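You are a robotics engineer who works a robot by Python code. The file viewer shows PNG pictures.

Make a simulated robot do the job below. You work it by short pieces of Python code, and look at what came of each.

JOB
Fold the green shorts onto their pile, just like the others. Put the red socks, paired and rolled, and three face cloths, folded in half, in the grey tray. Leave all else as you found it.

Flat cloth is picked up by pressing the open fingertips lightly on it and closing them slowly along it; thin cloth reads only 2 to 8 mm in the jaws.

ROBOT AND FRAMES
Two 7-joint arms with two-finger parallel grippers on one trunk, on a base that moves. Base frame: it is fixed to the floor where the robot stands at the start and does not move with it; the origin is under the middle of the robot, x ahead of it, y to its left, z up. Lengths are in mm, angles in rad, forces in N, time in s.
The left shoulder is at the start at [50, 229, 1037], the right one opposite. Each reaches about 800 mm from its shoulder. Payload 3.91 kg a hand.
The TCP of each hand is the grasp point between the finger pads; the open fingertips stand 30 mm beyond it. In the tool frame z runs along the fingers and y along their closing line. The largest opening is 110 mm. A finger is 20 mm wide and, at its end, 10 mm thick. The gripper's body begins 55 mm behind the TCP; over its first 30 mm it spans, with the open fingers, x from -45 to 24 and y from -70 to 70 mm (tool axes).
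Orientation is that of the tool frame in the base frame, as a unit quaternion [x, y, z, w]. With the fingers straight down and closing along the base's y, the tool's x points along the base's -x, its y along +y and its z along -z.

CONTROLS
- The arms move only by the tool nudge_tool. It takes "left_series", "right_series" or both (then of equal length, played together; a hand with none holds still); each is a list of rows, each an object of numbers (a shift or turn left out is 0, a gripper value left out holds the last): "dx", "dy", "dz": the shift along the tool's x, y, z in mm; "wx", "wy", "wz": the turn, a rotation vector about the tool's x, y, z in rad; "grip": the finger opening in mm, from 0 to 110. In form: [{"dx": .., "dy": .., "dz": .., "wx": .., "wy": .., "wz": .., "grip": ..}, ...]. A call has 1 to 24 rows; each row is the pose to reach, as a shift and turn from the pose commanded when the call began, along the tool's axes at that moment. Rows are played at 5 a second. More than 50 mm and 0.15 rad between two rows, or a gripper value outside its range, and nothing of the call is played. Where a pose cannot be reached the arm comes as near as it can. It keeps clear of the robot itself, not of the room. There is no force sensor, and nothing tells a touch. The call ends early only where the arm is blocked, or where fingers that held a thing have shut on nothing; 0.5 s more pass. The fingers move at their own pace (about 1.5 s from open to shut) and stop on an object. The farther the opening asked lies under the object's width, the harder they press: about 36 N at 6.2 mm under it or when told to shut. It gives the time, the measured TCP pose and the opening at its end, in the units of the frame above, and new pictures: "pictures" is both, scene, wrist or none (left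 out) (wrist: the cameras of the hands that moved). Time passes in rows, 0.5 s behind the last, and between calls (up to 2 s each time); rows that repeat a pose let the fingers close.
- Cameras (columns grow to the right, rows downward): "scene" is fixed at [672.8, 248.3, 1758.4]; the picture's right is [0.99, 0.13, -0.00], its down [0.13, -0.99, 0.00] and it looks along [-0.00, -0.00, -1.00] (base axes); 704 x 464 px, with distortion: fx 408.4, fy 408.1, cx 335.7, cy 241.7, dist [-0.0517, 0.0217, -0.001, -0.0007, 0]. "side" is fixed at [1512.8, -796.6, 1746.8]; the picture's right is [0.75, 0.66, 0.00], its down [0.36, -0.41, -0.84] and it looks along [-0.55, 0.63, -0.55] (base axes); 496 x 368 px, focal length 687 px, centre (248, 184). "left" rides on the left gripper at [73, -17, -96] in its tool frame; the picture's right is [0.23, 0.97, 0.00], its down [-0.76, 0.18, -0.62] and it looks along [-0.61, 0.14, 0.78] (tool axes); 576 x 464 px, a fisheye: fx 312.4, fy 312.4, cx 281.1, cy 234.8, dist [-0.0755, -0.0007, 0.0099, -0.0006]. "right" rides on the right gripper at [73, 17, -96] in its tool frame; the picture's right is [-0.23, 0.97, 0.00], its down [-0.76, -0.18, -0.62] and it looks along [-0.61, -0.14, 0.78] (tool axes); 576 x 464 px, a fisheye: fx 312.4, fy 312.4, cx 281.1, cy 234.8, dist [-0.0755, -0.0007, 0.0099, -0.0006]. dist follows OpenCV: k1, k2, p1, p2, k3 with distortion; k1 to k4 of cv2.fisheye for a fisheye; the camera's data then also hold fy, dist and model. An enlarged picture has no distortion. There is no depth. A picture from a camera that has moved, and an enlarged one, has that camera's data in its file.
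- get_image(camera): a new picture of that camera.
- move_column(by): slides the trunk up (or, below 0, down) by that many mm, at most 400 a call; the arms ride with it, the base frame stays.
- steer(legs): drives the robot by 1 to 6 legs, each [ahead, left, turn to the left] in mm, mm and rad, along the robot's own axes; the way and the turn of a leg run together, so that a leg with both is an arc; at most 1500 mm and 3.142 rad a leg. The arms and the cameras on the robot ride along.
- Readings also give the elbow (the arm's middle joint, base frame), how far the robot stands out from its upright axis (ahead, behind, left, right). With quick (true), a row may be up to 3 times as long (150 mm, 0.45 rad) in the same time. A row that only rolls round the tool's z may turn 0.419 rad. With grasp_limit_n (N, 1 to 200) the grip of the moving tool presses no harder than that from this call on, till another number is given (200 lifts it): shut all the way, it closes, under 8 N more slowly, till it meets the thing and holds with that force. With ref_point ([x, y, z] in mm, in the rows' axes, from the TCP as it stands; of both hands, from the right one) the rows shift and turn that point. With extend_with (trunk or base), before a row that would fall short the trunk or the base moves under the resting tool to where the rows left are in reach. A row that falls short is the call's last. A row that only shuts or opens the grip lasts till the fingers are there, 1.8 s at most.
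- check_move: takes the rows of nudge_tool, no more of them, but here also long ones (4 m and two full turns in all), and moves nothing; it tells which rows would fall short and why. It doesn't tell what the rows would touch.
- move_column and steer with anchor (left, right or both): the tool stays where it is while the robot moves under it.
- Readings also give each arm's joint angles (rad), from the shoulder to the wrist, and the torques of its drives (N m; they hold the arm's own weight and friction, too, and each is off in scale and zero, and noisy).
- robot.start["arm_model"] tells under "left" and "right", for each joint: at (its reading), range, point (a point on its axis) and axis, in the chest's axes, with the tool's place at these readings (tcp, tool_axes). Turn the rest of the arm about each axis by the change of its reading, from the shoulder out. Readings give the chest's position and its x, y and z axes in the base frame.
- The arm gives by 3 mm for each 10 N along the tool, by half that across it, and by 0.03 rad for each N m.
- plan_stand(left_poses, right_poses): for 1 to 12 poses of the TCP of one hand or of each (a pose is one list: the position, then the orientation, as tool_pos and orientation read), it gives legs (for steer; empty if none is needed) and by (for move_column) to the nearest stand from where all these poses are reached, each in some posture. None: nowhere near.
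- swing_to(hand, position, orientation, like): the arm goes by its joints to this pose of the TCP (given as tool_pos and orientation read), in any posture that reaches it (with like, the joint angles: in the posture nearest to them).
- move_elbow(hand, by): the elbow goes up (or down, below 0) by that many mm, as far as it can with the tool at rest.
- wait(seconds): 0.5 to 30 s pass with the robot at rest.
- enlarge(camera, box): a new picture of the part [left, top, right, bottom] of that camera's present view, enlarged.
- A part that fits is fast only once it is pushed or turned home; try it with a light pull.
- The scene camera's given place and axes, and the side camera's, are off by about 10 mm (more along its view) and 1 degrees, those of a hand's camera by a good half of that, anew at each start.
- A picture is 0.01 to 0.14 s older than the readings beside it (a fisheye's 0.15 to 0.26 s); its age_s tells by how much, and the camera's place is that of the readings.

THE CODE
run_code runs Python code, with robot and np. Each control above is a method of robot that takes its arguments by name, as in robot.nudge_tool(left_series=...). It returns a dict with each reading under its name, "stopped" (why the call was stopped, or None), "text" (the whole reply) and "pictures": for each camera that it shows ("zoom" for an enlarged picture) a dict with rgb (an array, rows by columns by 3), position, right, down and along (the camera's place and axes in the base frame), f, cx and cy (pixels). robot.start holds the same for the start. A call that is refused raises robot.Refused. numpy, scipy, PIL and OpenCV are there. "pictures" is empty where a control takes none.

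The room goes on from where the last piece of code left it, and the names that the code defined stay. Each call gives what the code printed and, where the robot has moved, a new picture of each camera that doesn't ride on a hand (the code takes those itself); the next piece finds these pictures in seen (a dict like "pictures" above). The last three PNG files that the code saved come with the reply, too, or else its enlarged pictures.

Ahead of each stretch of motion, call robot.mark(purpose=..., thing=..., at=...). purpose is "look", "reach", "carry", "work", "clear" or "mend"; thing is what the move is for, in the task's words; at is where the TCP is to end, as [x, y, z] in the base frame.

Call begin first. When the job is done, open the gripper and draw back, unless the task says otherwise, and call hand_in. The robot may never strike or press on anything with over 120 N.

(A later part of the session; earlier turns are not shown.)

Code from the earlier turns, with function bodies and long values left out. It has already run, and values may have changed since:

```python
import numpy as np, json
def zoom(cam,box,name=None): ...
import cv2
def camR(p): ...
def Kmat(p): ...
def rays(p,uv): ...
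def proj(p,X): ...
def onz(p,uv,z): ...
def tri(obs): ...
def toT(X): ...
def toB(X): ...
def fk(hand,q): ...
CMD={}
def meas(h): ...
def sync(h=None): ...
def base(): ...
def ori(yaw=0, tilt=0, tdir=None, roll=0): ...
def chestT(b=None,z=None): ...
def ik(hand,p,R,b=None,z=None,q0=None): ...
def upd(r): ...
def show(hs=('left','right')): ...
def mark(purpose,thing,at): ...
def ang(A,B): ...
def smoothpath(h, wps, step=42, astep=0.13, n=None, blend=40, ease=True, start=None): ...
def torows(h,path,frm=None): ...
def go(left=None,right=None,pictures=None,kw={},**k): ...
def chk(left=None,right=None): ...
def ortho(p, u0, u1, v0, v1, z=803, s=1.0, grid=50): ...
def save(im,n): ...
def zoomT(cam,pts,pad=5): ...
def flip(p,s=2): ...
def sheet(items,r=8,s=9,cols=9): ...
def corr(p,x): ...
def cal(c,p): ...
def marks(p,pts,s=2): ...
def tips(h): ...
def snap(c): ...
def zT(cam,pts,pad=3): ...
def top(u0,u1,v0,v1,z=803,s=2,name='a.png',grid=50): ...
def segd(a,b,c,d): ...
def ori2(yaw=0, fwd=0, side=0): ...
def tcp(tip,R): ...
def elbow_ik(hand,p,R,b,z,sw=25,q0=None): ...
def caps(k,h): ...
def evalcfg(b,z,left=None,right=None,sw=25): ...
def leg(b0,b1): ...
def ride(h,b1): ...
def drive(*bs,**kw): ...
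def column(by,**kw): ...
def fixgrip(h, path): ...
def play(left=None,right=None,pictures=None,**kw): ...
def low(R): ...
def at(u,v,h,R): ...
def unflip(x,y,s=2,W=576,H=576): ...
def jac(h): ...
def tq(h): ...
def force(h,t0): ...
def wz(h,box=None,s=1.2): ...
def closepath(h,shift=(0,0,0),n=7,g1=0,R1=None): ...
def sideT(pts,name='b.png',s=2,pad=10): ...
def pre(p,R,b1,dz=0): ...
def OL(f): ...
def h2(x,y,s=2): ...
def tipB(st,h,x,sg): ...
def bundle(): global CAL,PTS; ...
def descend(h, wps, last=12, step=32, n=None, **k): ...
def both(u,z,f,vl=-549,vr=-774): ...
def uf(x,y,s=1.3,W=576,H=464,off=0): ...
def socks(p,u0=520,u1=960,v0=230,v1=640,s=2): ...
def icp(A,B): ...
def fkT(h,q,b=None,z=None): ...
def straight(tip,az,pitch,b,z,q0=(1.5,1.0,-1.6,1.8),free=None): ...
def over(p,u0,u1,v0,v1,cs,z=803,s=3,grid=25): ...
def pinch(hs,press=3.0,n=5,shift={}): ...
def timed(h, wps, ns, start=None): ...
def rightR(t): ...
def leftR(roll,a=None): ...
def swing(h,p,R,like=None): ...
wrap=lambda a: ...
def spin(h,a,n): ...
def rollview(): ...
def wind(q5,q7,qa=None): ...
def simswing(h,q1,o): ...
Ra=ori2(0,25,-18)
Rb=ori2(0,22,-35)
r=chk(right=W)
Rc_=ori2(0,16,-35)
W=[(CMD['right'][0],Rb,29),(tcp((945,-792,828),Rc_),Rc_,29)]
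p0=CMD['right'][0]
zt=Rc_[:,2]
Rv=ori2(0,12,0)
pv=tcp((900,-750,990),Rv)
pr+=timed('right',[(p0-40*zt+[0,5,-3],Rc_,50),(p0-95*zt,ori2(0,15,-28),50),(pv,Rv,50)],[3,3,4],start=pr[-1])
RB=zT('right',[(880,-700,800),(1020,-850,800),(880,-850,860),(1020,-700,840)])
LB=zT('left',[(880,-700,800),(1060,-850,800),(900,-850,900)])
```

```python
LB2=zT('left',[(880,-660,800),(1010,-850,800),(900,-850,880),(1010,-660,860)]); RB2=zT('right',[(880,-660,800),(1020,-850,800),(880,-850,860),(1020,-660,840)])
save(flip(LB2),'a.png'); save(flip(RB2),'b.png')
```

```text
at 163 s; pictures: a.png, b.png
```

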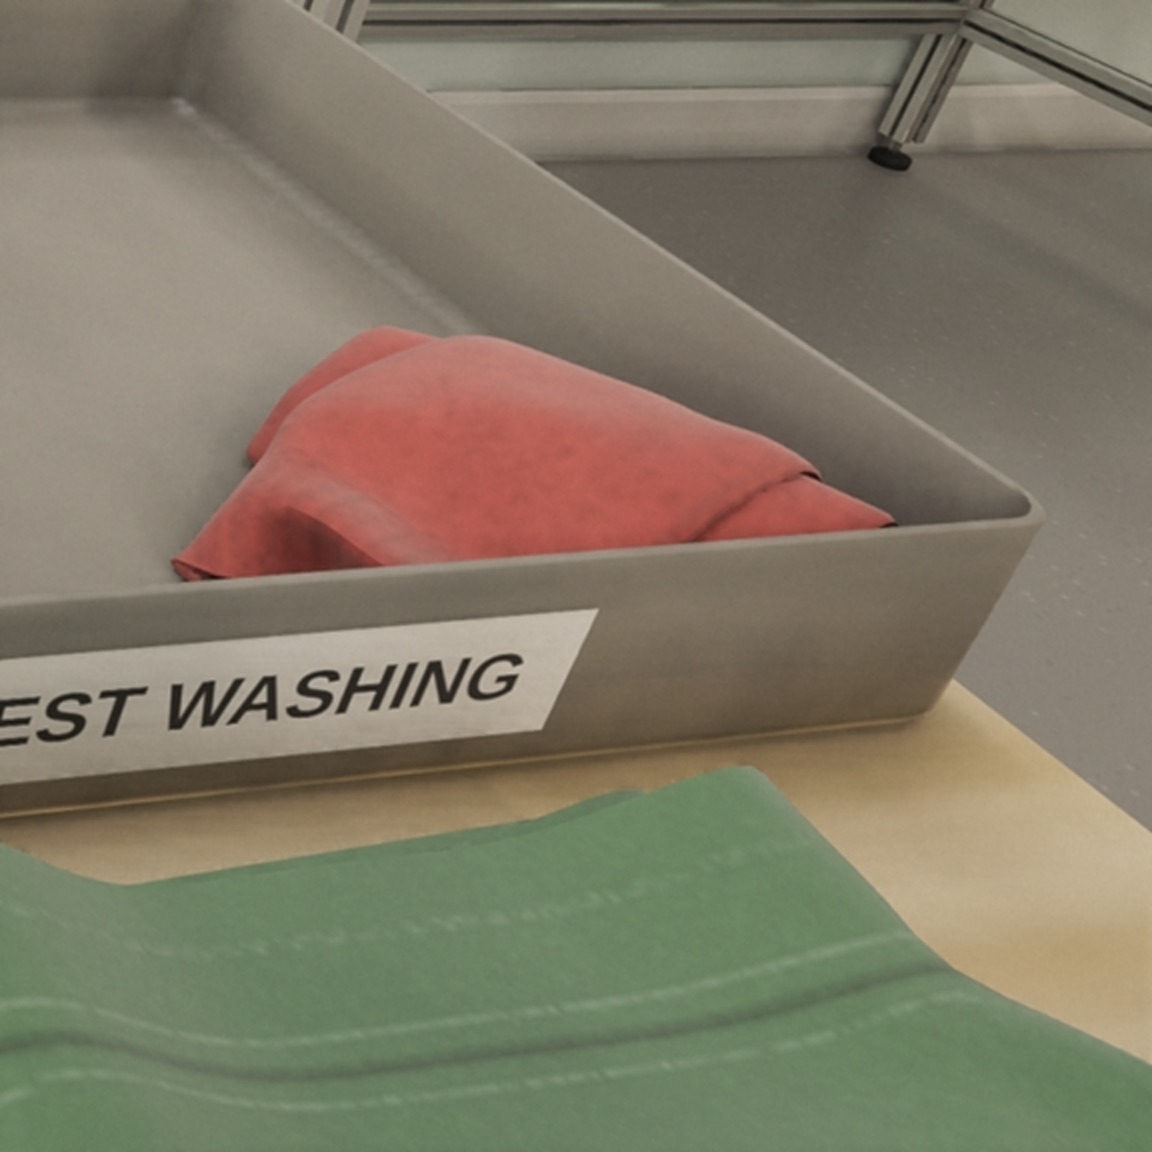

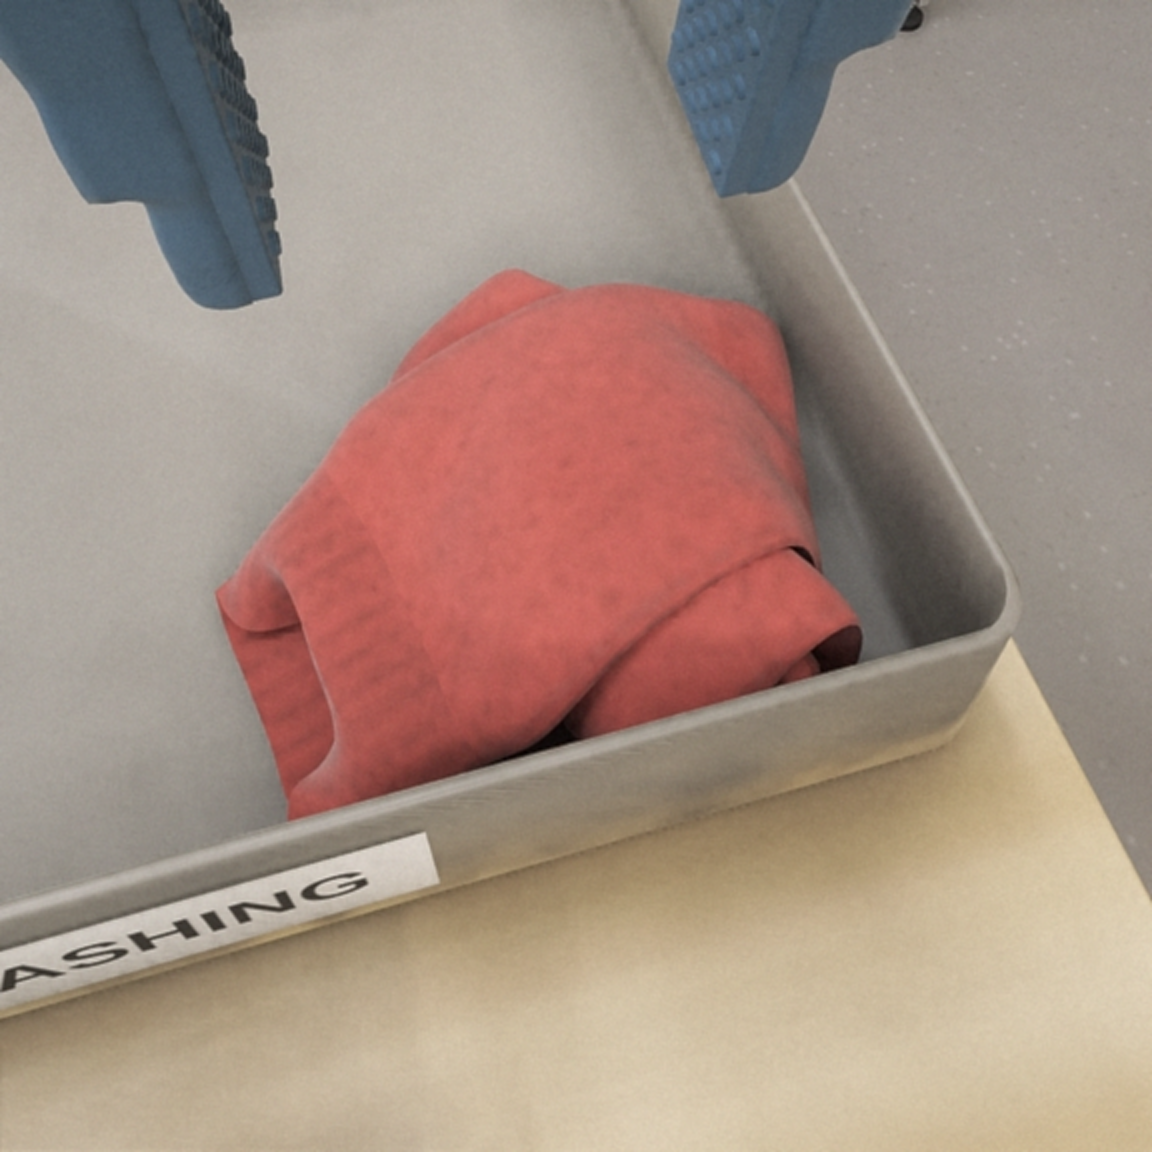

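```python
for n,p1,p2 in [('cuff',(172,562),(216,596)),('arch',(292,510),(275,570)),('edge',(818,475),(812,560)),('far',(385,326),(512,268)),('core',(895,522),(860,630)),('cross',(445,337),(570,290)),('rim',(1040,510),(1012,610))]:
    X,e=tri([(LB2,unflip(*p1)),(RB2,unflip(*p2))]); print(n,toT(X).round(),e)
save(ortho(RB2,860,1040,-870,-650,805,4,25),'b.png')
```

```text
cuff [ 945. -678.  802.] [3.0, 3.0]
arch [ 936. -697.  825.] [1.7, 1.7]
edge [ 903. -807.  850.] [4.8, 4.8]
far [ 998. -767.  831.] [2.7, 2.7]
core [ 888. -811.  849.] [3.5, 3.5]
cross [ 988. -780.  832.] [4.3, 4.3]
rim [ 881. -838.  857.] [2.5, 2.5]
at 163 s; pictures: b.png
```

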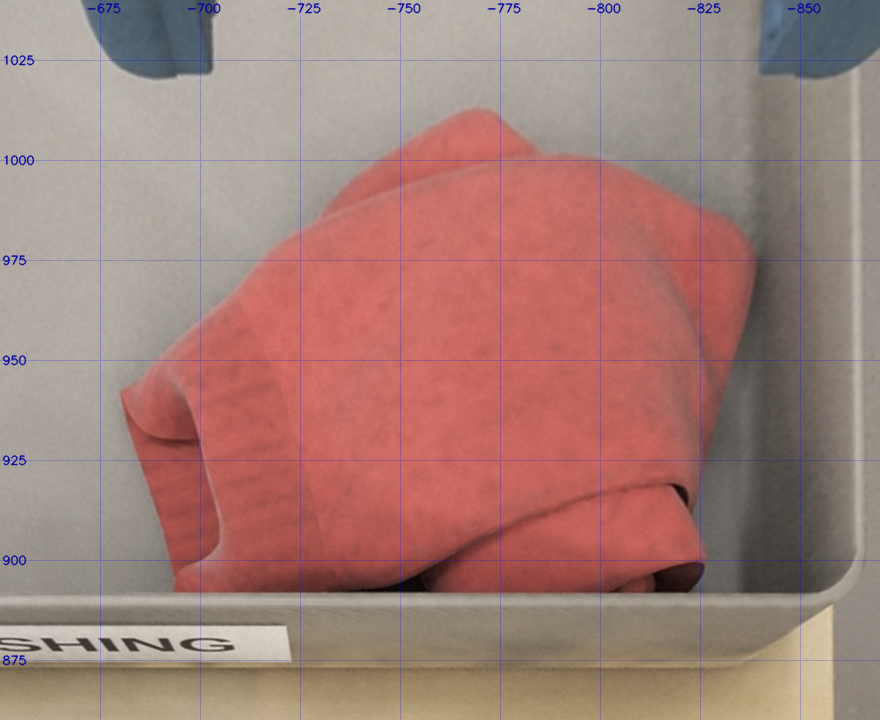

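```python
Rp=ori2(-75,3,0)
W=[(tcp((915,-680,900),Rp),ori2(-62,6,0),22),(tcp((918,-657,835),Rp),Rp,22),(tcp((918,-657,804.5),Rp),Rp,22),(tcp((930,-738,804.5),Rp),Rp,22)]
r=chk(right=W)
if 'every row' in r['text']:
    mark('mend','red socks',W[-1][0]); play(right=timed('right',W,[8,3,3,6])); show(['right'])
    save(np.hstack([flip(zT('left',[(880,-660,800),(1010,-850,800),(900,-850,880),(1010,-660,860)]),1.2),wz('right')]),'a.png')
```

```text
every row is in reach
right [ 928.1 -737.5  834.7] cmd [ 928.4 -738.   834.5] z [ 0.05  0.   -1.  ] y [0.96 0.26 0.05] gap 21.5 q [1.435, 0.286, -1.644, 0.749, -1.599, 1.353, -1.358] elb [ 646. -855. 1076.]
base [ 292.779 -556.632    0.002] chest z 1118.6 t 167.5
at 168 s; pictures: scene, side, a.png
```

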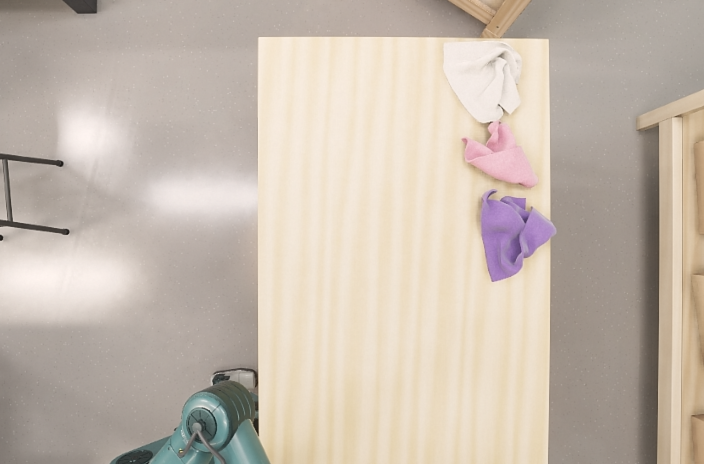

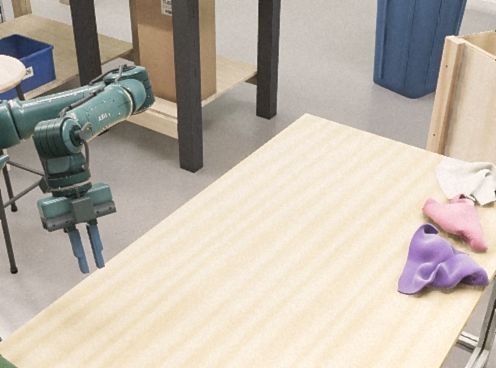

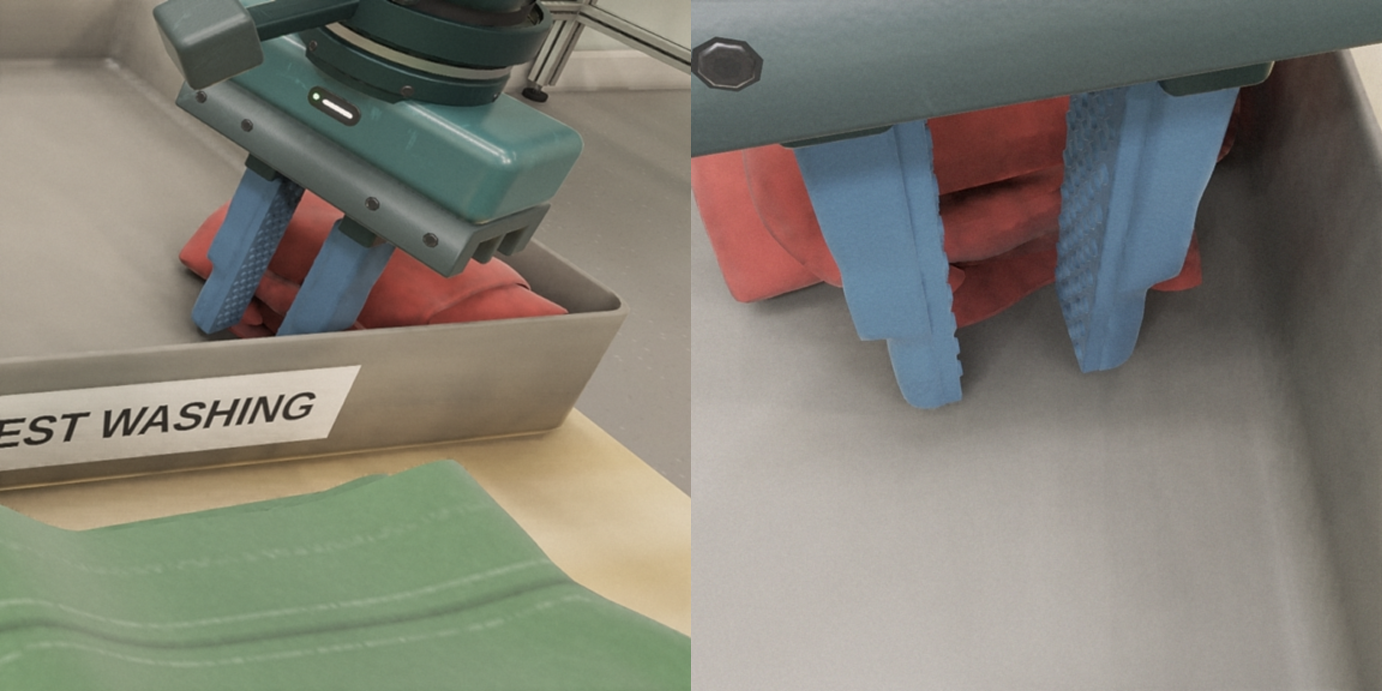

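```python
b6=(300,150,-.3)
RBl=ori2(-180,25,0); pl_,Rl_=pre(at(1000,290,140,RBl),RBl,b6)
evalcfg(b6,1118,(at(1068,281,10,RBl),RBl),None)
Rv=ori2(-70,10,0); pv=tcp((890,-730,970),Rv)
pr=timed('right',[(tcp((926,-718,808),Rp),Rp,22),(tcp((922,-712,880),Rp),Rp,40),(pv,Rv,50)],[2,4,5])
Rm=ori2(-95,22,0)
pl=timed('left',[((CMD['left'][0]+pl_)/2,Rm,25),(pl_,Rl_,36)],[9,9])
r=robot.check_move(left_series=torows('left',pl)); print(r['text'])
mark('clear','red socks',pv); play(left=pl,right=pr); show()
RB3=zT('right',[(880,-680,800),(1020,-850,800),(880,-850,860),(1020,-680,840)])
save(flip(RB3),'a.png'); save(ortho(RB3,860,1040,-870,-650,825,4,25),'b.png')
```

```text
(300, 150, -0.3) 1118 l: L574 e0 body260 q[ 1.6  0.5 -2.   0.8  1.6 -0.9 -2.5] 
every row is in reach
left [ 906.8 -217.3  970.4] cmd [ 907.3 -218.4  970.5] z [ 0.4   0.12 -0.91] y [ 0.29 -0.96  0.  ] gap 36.2 q [1.712, 0.852, -1.712, 1.386, 1.34, -1.264, -2.267] elb [ 560. -108. 1146.]
right [ 884.5 -729.4  999.8] cmd [ 884.8 -730.   999.5] z [ 0.17  0.   -0.98] y [0.92 0.34 0.16] gap 50.2 q [1.724, 0.52, -1.6, 1.279, -1.576, 1.525, -1.157] elb [ 622. -922. 1160.]
base [ 292.878 -556.644    0.001] chest z 1117.8 t 171.5
at 172 s; pictures: scene, side, a.png, b.png
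```

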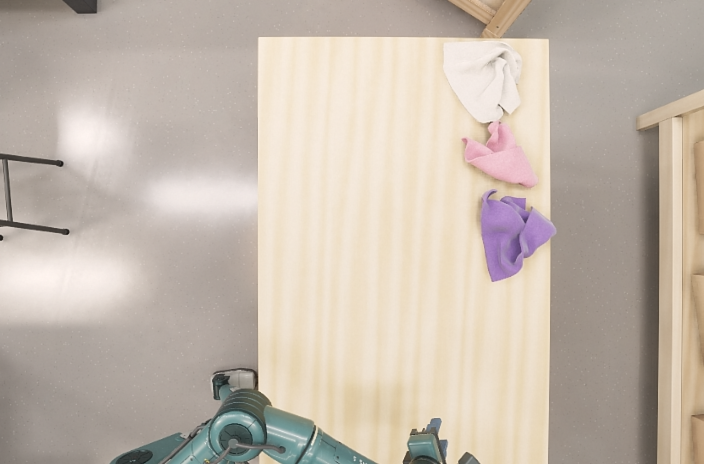

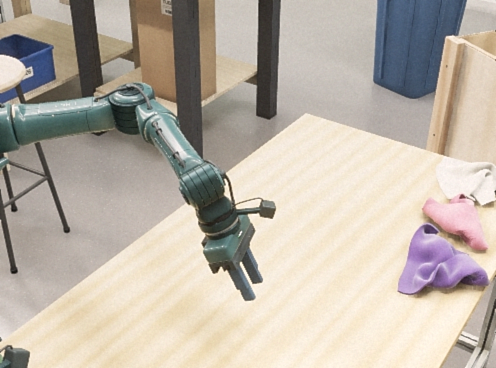

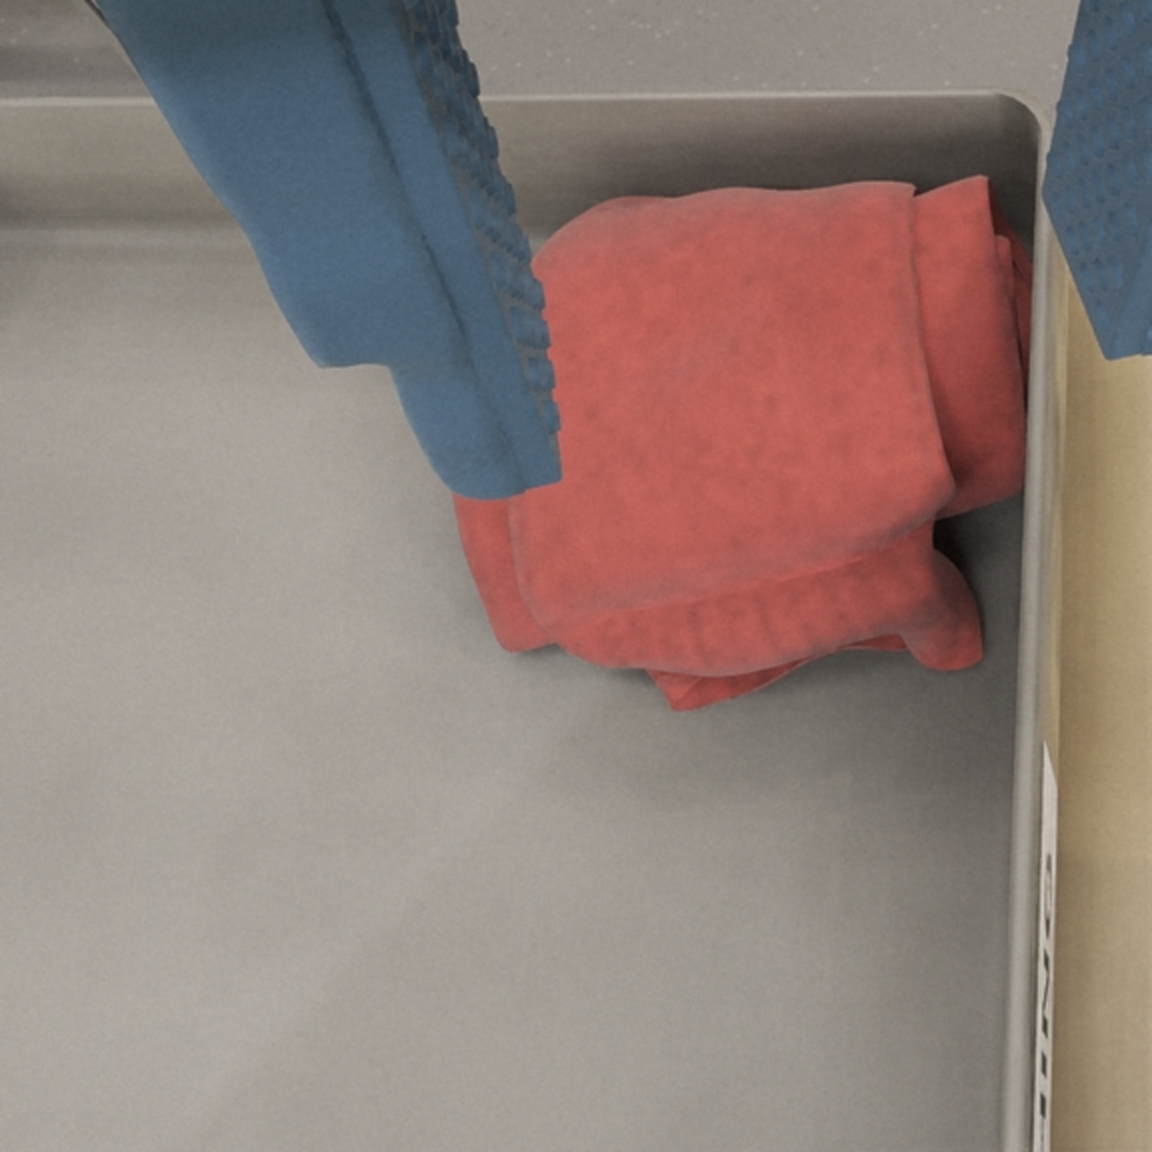

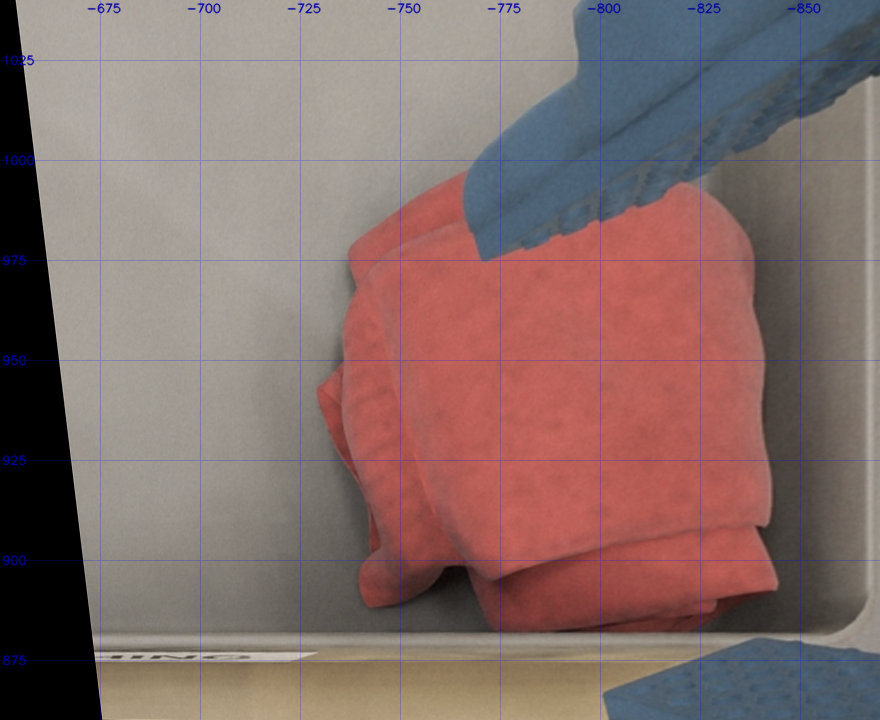

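```python
mark('reach','purple face cloth',ride('left',b6)); drive((270,-150,-.1),b6); show()
box=[(1030,300,800),(1040,60,800),(1210,190,860),(1160,280,850)]
LZ=zT('left',box); save(cv2.resize(LZ['rgb'],None,fx=2,fy=2,interpolation=cv2.INTER_CUBIC),'a.png')
RZ=zT('right',box); save(flip(RZ),'b.png'); SZ=sideT(box,'c.png')
```

```text
left [984.  294.8 970.3] cmd [984.  294.8 970.3] z [ 0.42 -0.   -0.91] y [ 0. -1.  0.] gap 36.2 q [1.71, 0.852, -1.71, 1.388, 1.339, -1.262, -2.262] elb [ 685.  502. 1146.]
right [ 811.8 -187.5  999.5] cmd [ 811.8 -187.5  999.5] z [ 0.17 -0.05 -0.98] y [0.99 0.06 0.16] gap 50.2 q [1.724, 0.52, -1.6, 1.279, -1.576, 1.525, -1.157] elb [ 505. -295. 1160.]
base [300.053 148.78   -0.297] chest z 1118.0 t 178.6
Traceback (most recent call last):
  File "code82", line 5, in <module>
    RZ=zT('right',box); save(flip(RZ),'b.png'); SZ=sideT(box,'c.png')
  File "code13", line 12, in zT
    return cal(cam,zoomT(cam,pts,pad))
                   ~~~~~^^^^^^^^^^^^^
  File "code10", line 6, in zoomT
    return zoom(cam,box)
  File "code2", line 3, in zoom
    r=robot.enlarge(camera=cam,box=box)
Refused: -102 is not a number from 0 to 464
at 179 s; pictures: scene, side, a.png
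```

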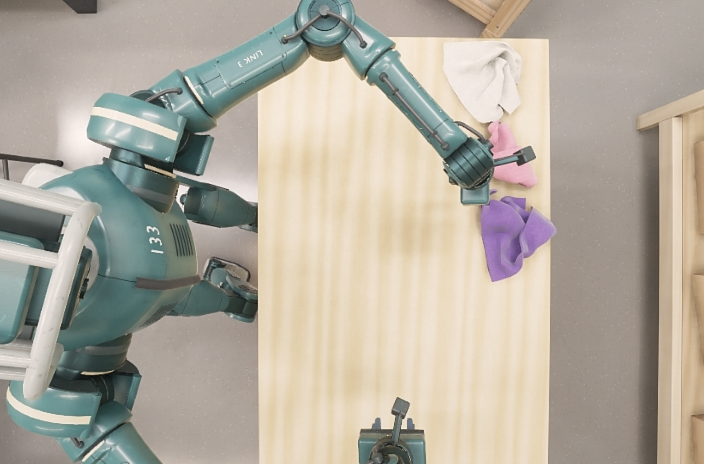

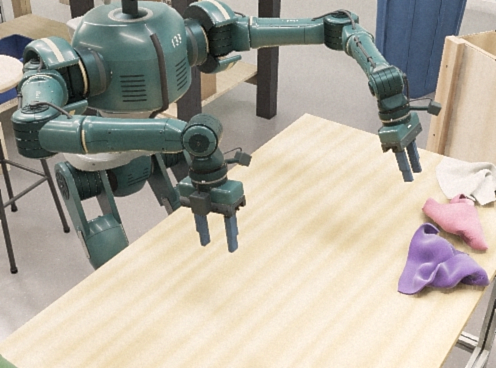

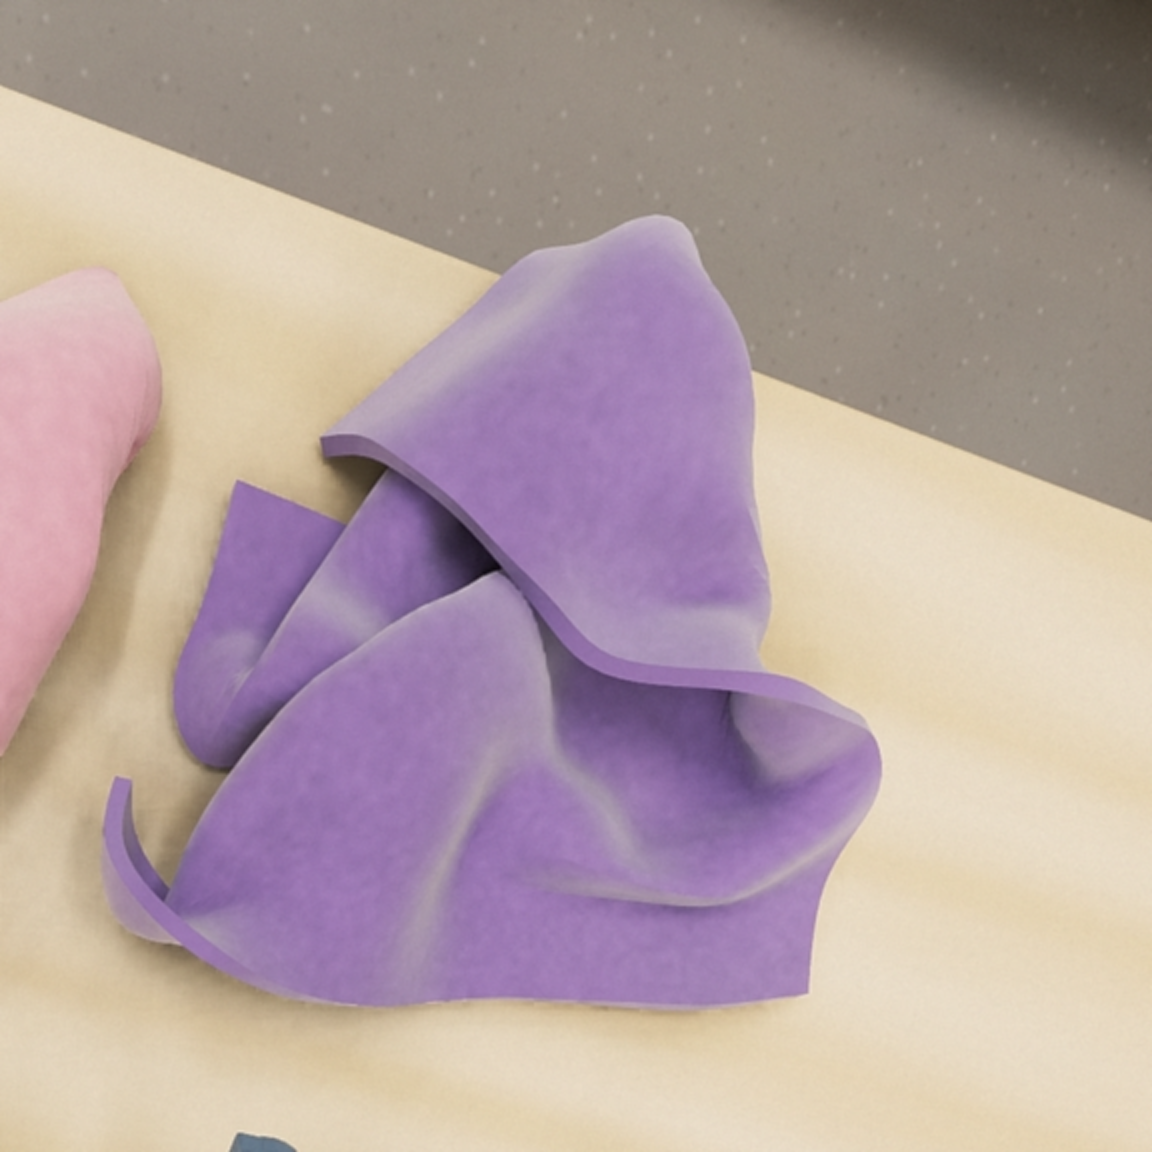

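```python
show()
```

```text
left [984.  294.8 970.3] cmd [984.  294.8 970.3] z [ 0.42 -0.   -0.91] y [ 0. -1.  0.] gap 36.2 q [1.71, 0.852, -1.71, 1.388, 1.339, -1.262, -2.262] elb [ 685.  502. 1146.]
right [ 811.8 -187.5  999.5] cmd [ 811.8 -187.5  999.5] z [ 0.17 -0.05 -0.98] y [0.99 0.06 0.16] gap 50.2 q [1.724, 0.52, -1.6, 1.279, -1.576, 1.525, -1.157] elb [ 505. -295. 1160.]
base [300.053 148.78   -0.297] chest z 1118.0 t 178.6
at 179 s; pictures: none, as the robot has not moved
```

```python
p=top(850,1230,0,660,z=810,s=1.6,name='a.png')
pl=snap('left'); save(flip(pl,1.6),'b.png')
ps=snap('scene'); save(cv2.resize(ps['rgb'],None,fx=1.6,fy=1.6,interpolation=cv2.INTER_CUBIC),'c.png')
```

```text
at 179 s; pictures: a.png, b.png, c.png
```

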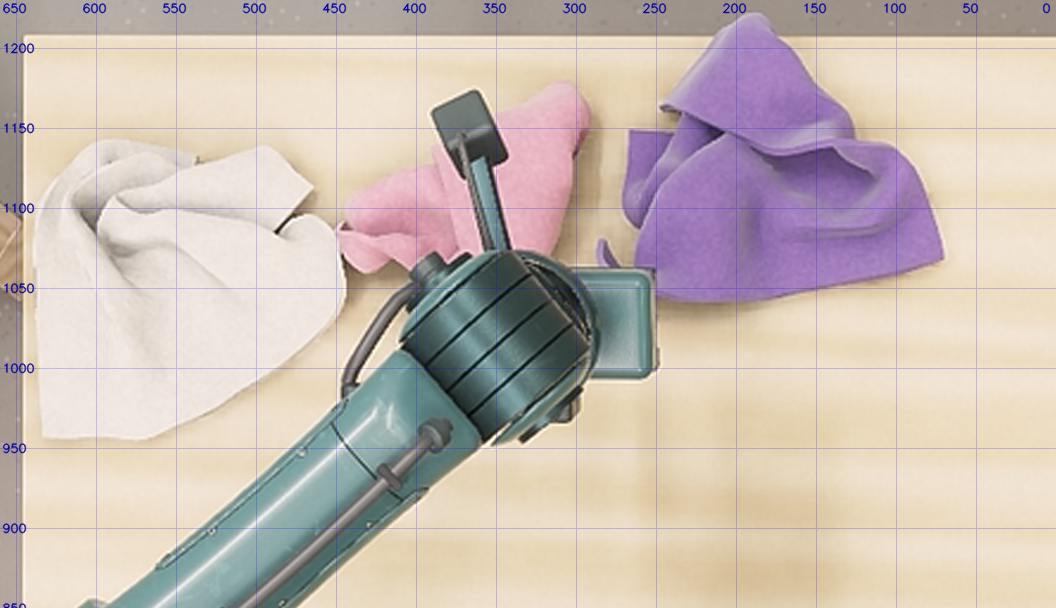

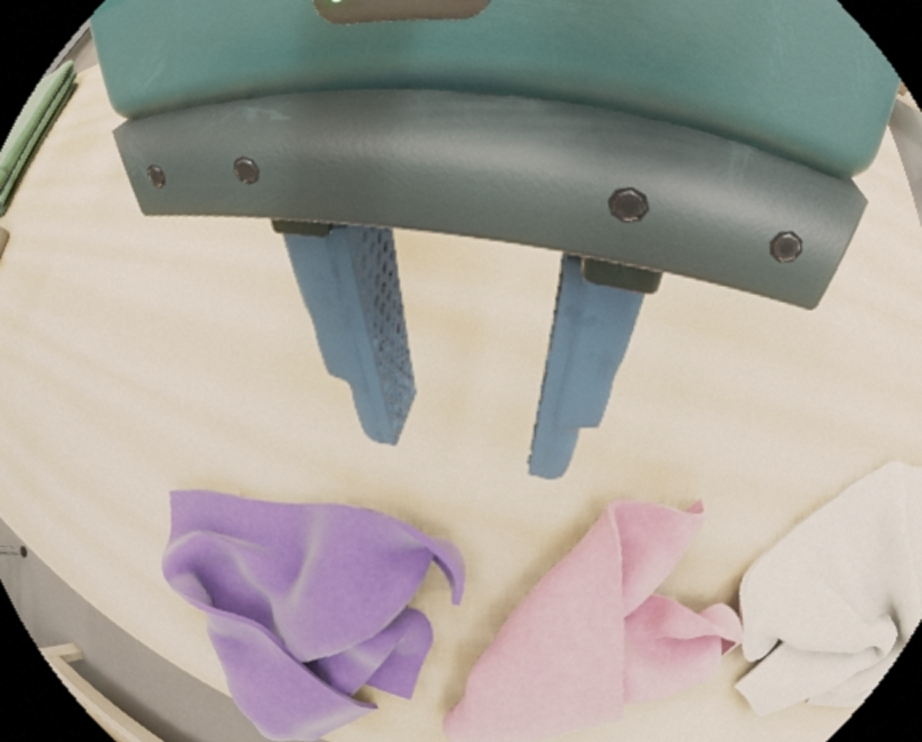

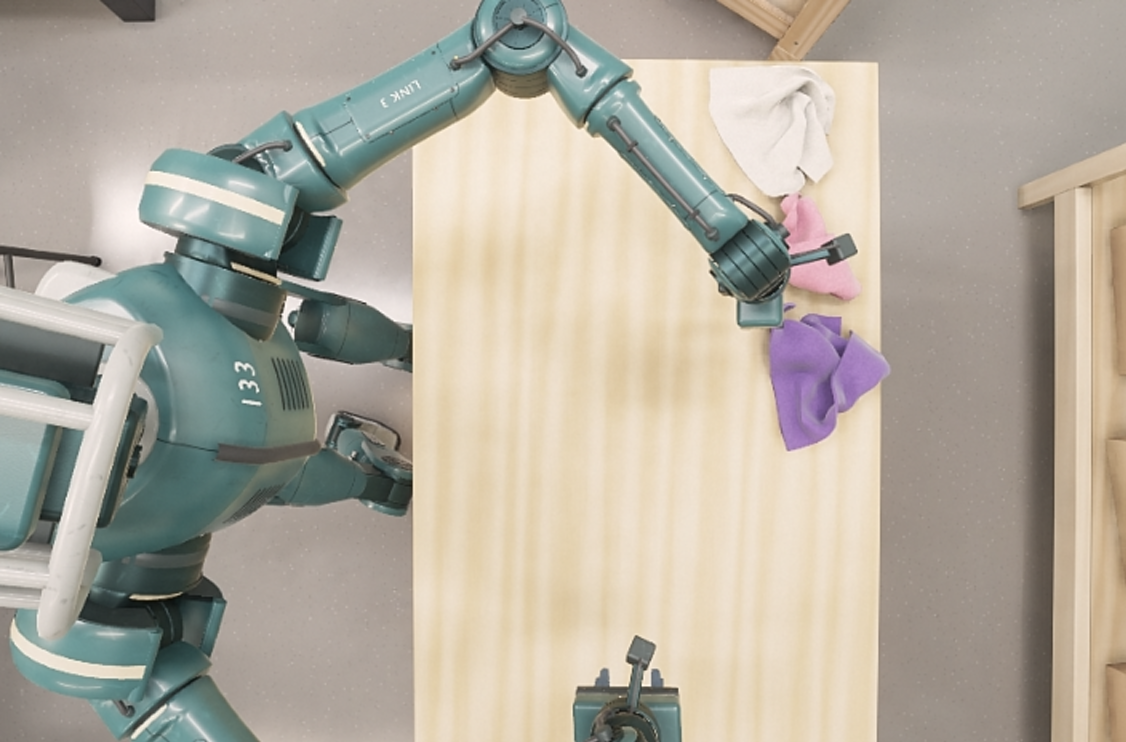

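```python
LZ=zT('left',[(1030,220,800),(1110,220,800),(1030,320,800),(1110,320,845)])
save(cv2.resize(LZ['rgb'],None,fx=1.6,fy=1.6,interpolation=cv2.INTER_CUBIC),'a.png')
SZ=zT('side',[(1030,60,800),(1220,60,800),(1030,320,800),(1220,320,845)])
save(cv2.resize(SZ['rgb'],None,fx=1.8,fy=1.8,interpolation=cv2.INTER_CUBIC),'b.png')
TZ=zT('scene',[(1020,210,800),(1130,210,800),(1020,320,800),(1130,320,845)])
save(cv2.resize(TZ['rgb'],None,fx=1.2,fy=1.2,interpolation=cv2.INTER_CUBIC),'c.png')
print(LZ['rgb'].shape,SZ['rgb'].shape,TZ['rgb'].shape)
```

```text
(576, 576, 3) (368, 496, 3) (461, 704, 3)
at 179 s; pictures: a.png, b.png, c.png
```

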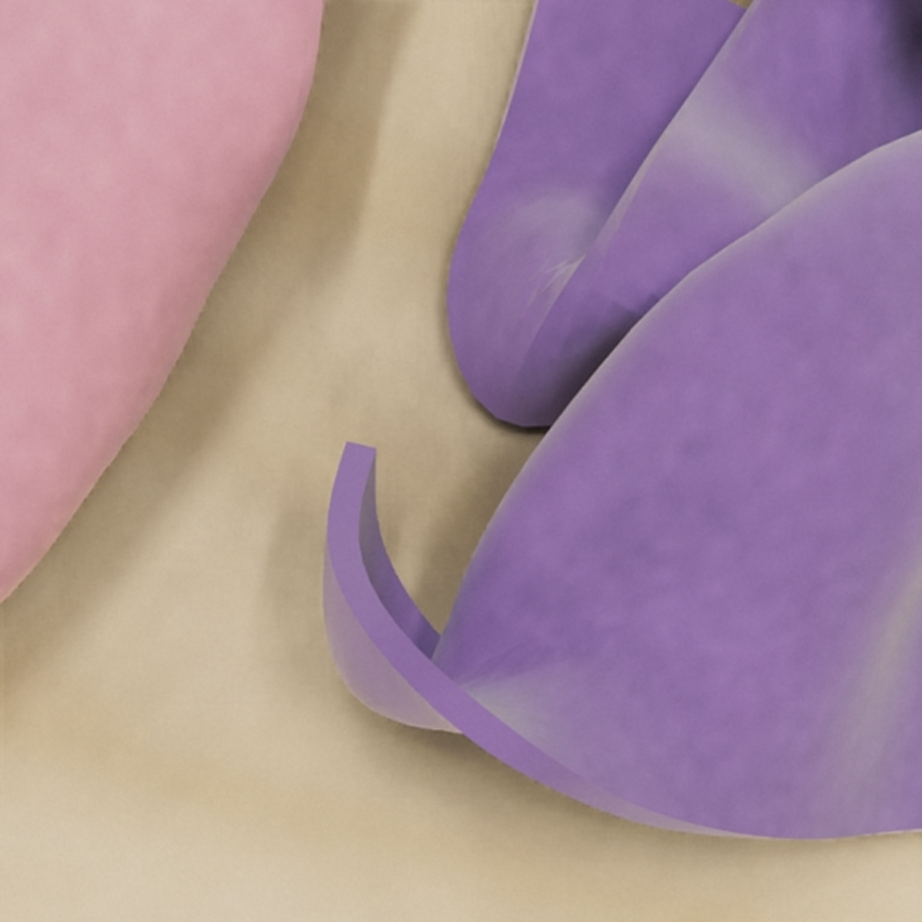

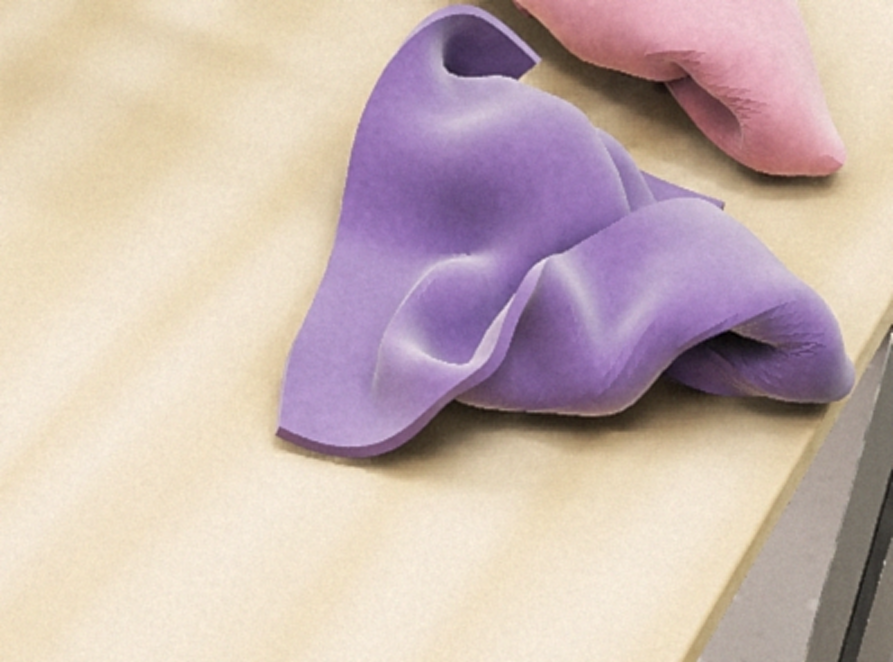

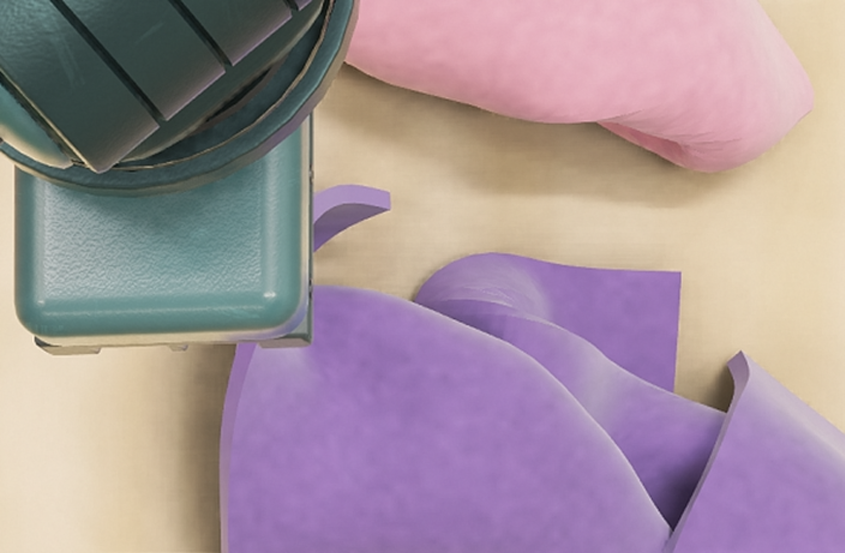

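```python
B3=[(LZ,(361/1.6,445/1.6)),(SZ,(536/1.8,60/1.8)),(TZ,(390/1.2,200/1.2))]
for o in ([0,1],[0,2],[1,2],[0,1,2]):
    X,e=tri([B3[i] for i in o]); print(o,toT(X).round(1),e)
for uv,z in [((361,445),835),((345,540),838),((375,620),840),((440,690),838),((540,770),825),((800,835),805),((435,640),803),((325,620),820),((400,720),810),((440,650),825),((480,530),825)]:
    print(uv,z,toT(onz(LZ,(uv[0]/1.6,uv[1]/1.6),z)).round(0))
```

```text
[0, 1] [1078.2  289.4  818. ] [3.8, 3.8]
[0, 2] [1092.6  287.3  781. ] [0.7, 0.7]
[1, 2] [1076.6  281.8  821.9] [0.2, 0.2]
[0, 1, 2] [1078.4  286.3  818.8] [5.6, 3.1, 4.0]
(361, 445) 835 [[1077.  292.  835.]]
(345, 540) 838 [[1064.  292.  838.]]
(375, 620) 840 [[1055.  286.  840.]]
(440, 690) 838 [[1049.  275.  838.]]
(540, 770) 825 [[1043.  255.  825.]]
(800, 835) 805 [[1046.  205.  805.]]
(435, 640) 803 [[1061.  272.  803.]]
(325, 620) 820 [[1057.  291.  820.]]
(400, 720) 810 [[1047.  275.  810.]]
(440, 650) 825 [[1056.  274.  825.]]
(480, 530) 825 [[1073.  272.  825.]]
at 179 s; pictures: none, as the robot has not moved
```

```python
Bs=toT(tri([B3[1],B3[2]])[0]); Bl=toT(onz(LZ,B3[0][1],Bs[2]))[0]; off=Bl-Bs; print(Bs,Bl,off)
LZo=dict(LZ); LZo['position']=np.array(LZ['position'])-(toB(Bl)-toB(Bs)).ravel()
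from scipy.interpolate import splprep, splev
se=np.array([(536,60),(515,38),(495,20),(470,9),(445,10),(420,25),(395,55),(372,95),(355,145),(345,200),(338,240)],float)/1.8
tck,_=splprep(se.T,s=0,k=2); cand=np.array(splev(np.linspace(0,1,200),tck)).T
for uv in [(361,445),(348,490),(345,540),(355,585),(378,622),(410,658),(445,692),(490,735),(540,768),(620,805),(720,830)]:
    res=[tri([(LZo,(uv[0]/1.6,uv[1]/1.6)),(SZ,c)]) for c in cand]
    e=np.array([r[1][0] for r in res]); idx=[i for i in range(len(e)) if e[i]<=e[max(0,i-8):i+9].min() and e[i]<1.5]
    seen_=[]
    for i in idx:
        X=toT(res[i][0])+off
        if not any(np.linalg.norm(X-s)<4 for s in seen_): seen_.append(X)
    print(uv,[s.round(0).tolist() for s in seen_],e.min())
```

```text
[1076.641  281.772  821.907] [1080.822  291.198  821.907] [4.18  9.426 0.   ]
(361, 445) [[1081.0, 291.0, 822.0]] 0.1
(348, 490) [[1074.0, 292.0, 826.0]] 0.1
(345, 540) [[1066.0, 291.0, 831.0]] 0.1
(355, 585) [[1060.0, 289.0, 835.0]] 0.1
(378, 622) [[1055.0, 285.0, 838.0]] 0.1
(410, 658) [[1051.0, 280.0, 839.0]] 0.1
(445, 692) [[1048.0, 274.0, 840.0]] 0.0
(490, 735) [[1045.0, 266.0, 838.0]] 0.1
(540, 768) [[1042.0, 257.0, 834.0]] 0.1
(620, 805) [[1041.0, 242.0, 826.0]] 0.0
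(720, 830) [[1043.0, 220.0, 809.0], [1044.0, 217.0, 800.0], [1044.0, 216.0, 796.0], [1045.0, 214.0, 792.0], [1046.0, 212.0, 785.0]] 0.0
at 179 s; pictures: none, as the robot has not moved
```

```python
RB=ori2(-162,22,0); tipB=np.array([1070.,294,811]); 
gB=tcp(tipB,RB); pB=tcp(tipB-42*RB[:,2],RB)
print(RB[:,1].round(2),RB[:,2].round(2))
evalcfg(base(),1118,left=(gB,RB))
r=chk(left=[(pB,RB),(gB,RB)])
```

```text
[ 0.29 -0.95  0.12] [ 0.37  0.   -0.93]
[300.053 148.78   -0.297] 1118 l: L585 e0 body257 q[ 1.5  0.5 -2.   0.7  1.7 -0.9 -2.3] 
every row is in reach
at 179 s; pictures: scene, side
```

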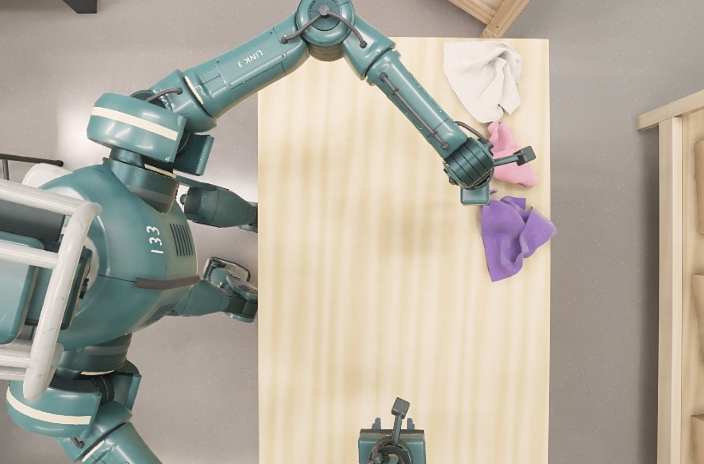

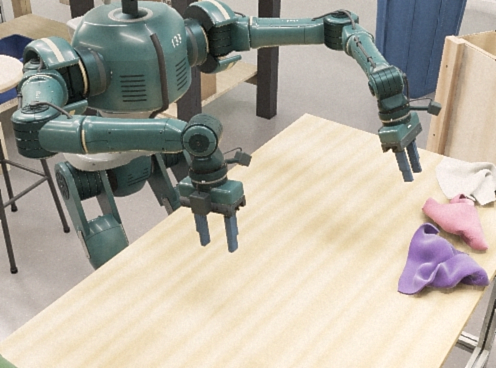

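```python
mark('reach','purple face cloth',gB)
r=go(left=[(pB,RB,23)],step=36); print(r['stopped']); show(['left'])
LZ2=zT('left',[(1030,250,800),(1110,250,800),(1030,330,800),(1110,330,860),(1040,290,880)])
ft=np.array([gB+RB@np.array([x,s*y,30]) for s in(-1,1) for y in(11.5,21.5) for x in(-10,10)])
save(marks(LZ2,np.r_[ft,[[1081,291,822],[1066,291,831],[1055,285,838]]],1.6),'a.png')
SZ2=zT('side',[(1030,200,800),(1130,200,800),(1030,340,800),(1130,340,880)])
save(cv2.resize(SZ2['rgb'],None,fx=1.6,fy=1.6,interpolation=cv2.INTER_CUBIC),'b.png')
```

```text
None
left [1042.6  294.7  877.6] cmd [1043.   294.   877.8] z [ 0.37 -0.   -0.93] y [ 0.29 -0.95  0.12] gap 22.8 q [1.497, 0.632, -1.665, 0.908, 1.384, -1.11, -2.189] elb [ 712.  438. 1097.]
base [300.088 149.078  -0.297] chest z 1118.0 t 180.0
at 180 s; pictures: scene, side, a.png, b.png
```

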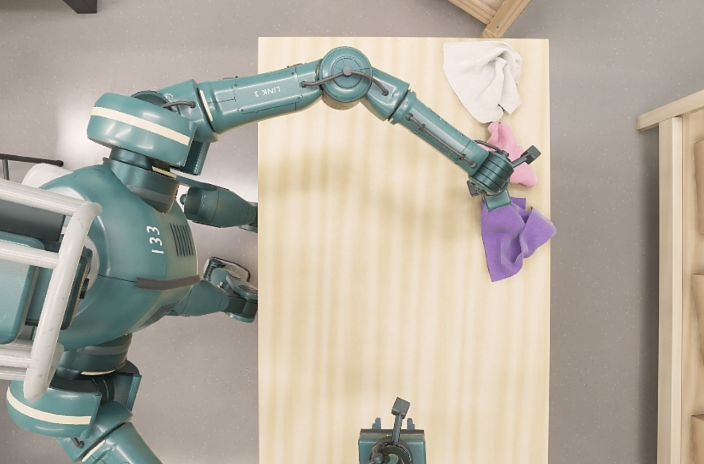

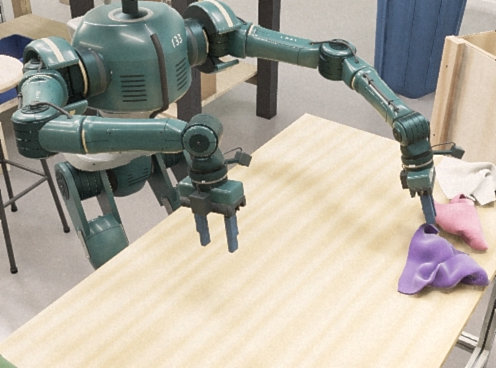

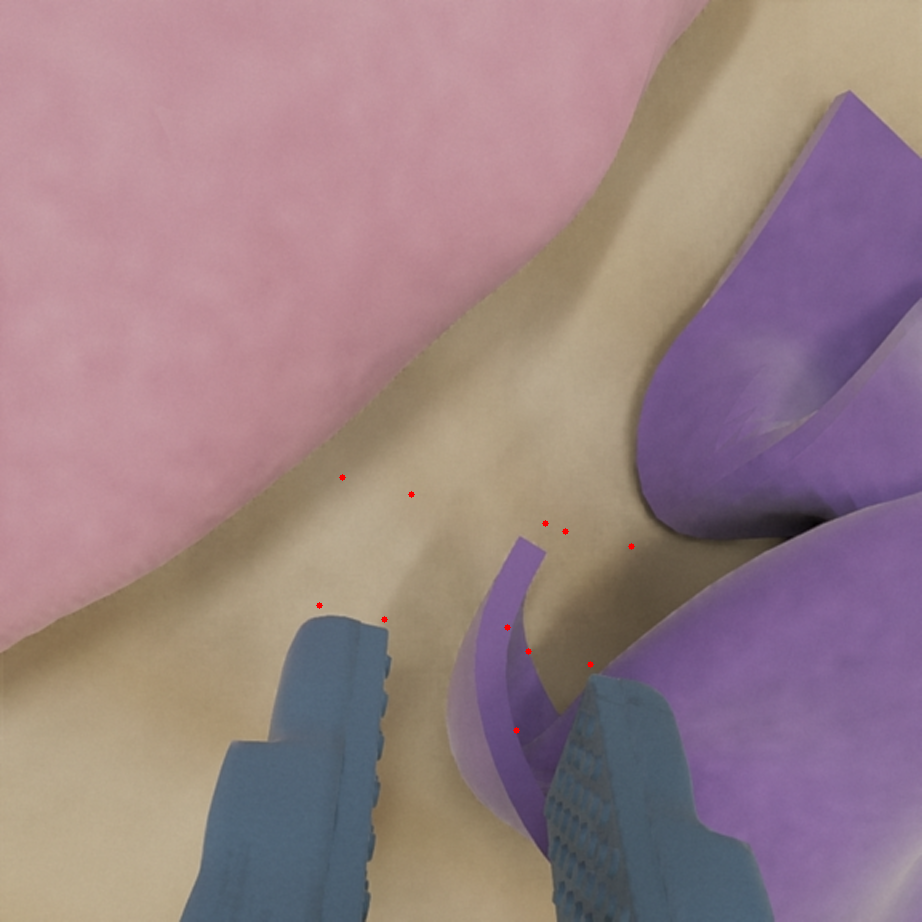

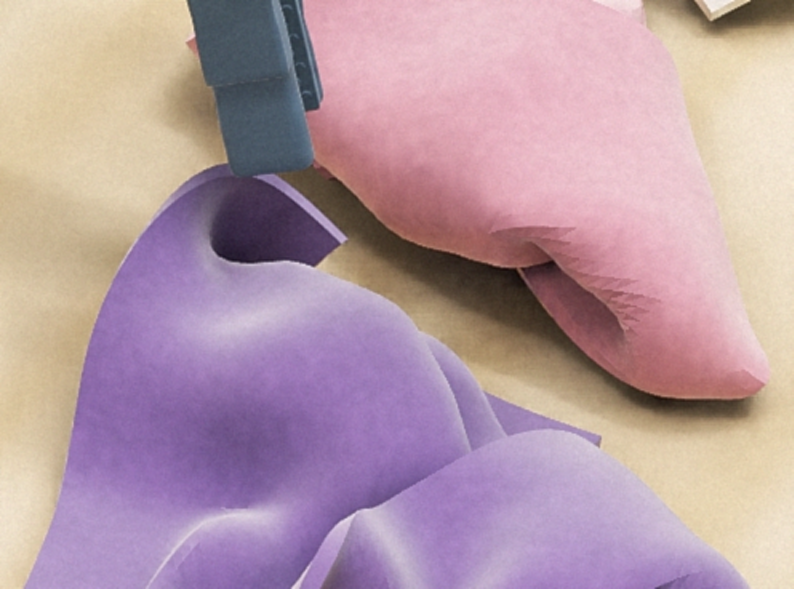

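```python
gB=tcp((1069,294,809),RB)
r=go(left=[(gB,RB,23)],step=20); print(r['stopped'])
p,R=CMD['left']
r=play(left=[(p+[0.5,-1,0],R,13),(p+[1,-2,0],R,0),(p+[1,-2,0],R,None)]); print(r['stopped']); show(['left'])
LZ2=zT('left',[(1030,250,800),(1110,250,800),(1030,330,800),(1110,330,840)])
save(cv2.resize(LZ2['rgb'],None,fx=1.4,fy=1.4,interpolation=cv2.INTER_CUBIC),'a.png')
SZ2=zT('side',[(1030,200,800),(1130,200,800),(1030,340,800),(1130,340,880)])
save(cv2.resize(SZ2['rgb'],None,fx=1.6,fy=1.6,interpolation=cv2.INTER_CUBIC),'b.png')
```

```text
None
None
left [1058.7  292.2  836.8] cmd [1058.8  292.   836.8] z [ 0.37 -0.   -0.93] y [ 0.29 -0.95  0.12] gap 2.5 q [1.41, 0.522, -1.635, 0.689, 1.401, -1.037, -2.293] elb [ 716.  406. 1072.]
base [300.088 149.078  -0.297] chest z 1118.0 t 182.2
at 182 s; pictures: scene, side, a.png, b.png
```

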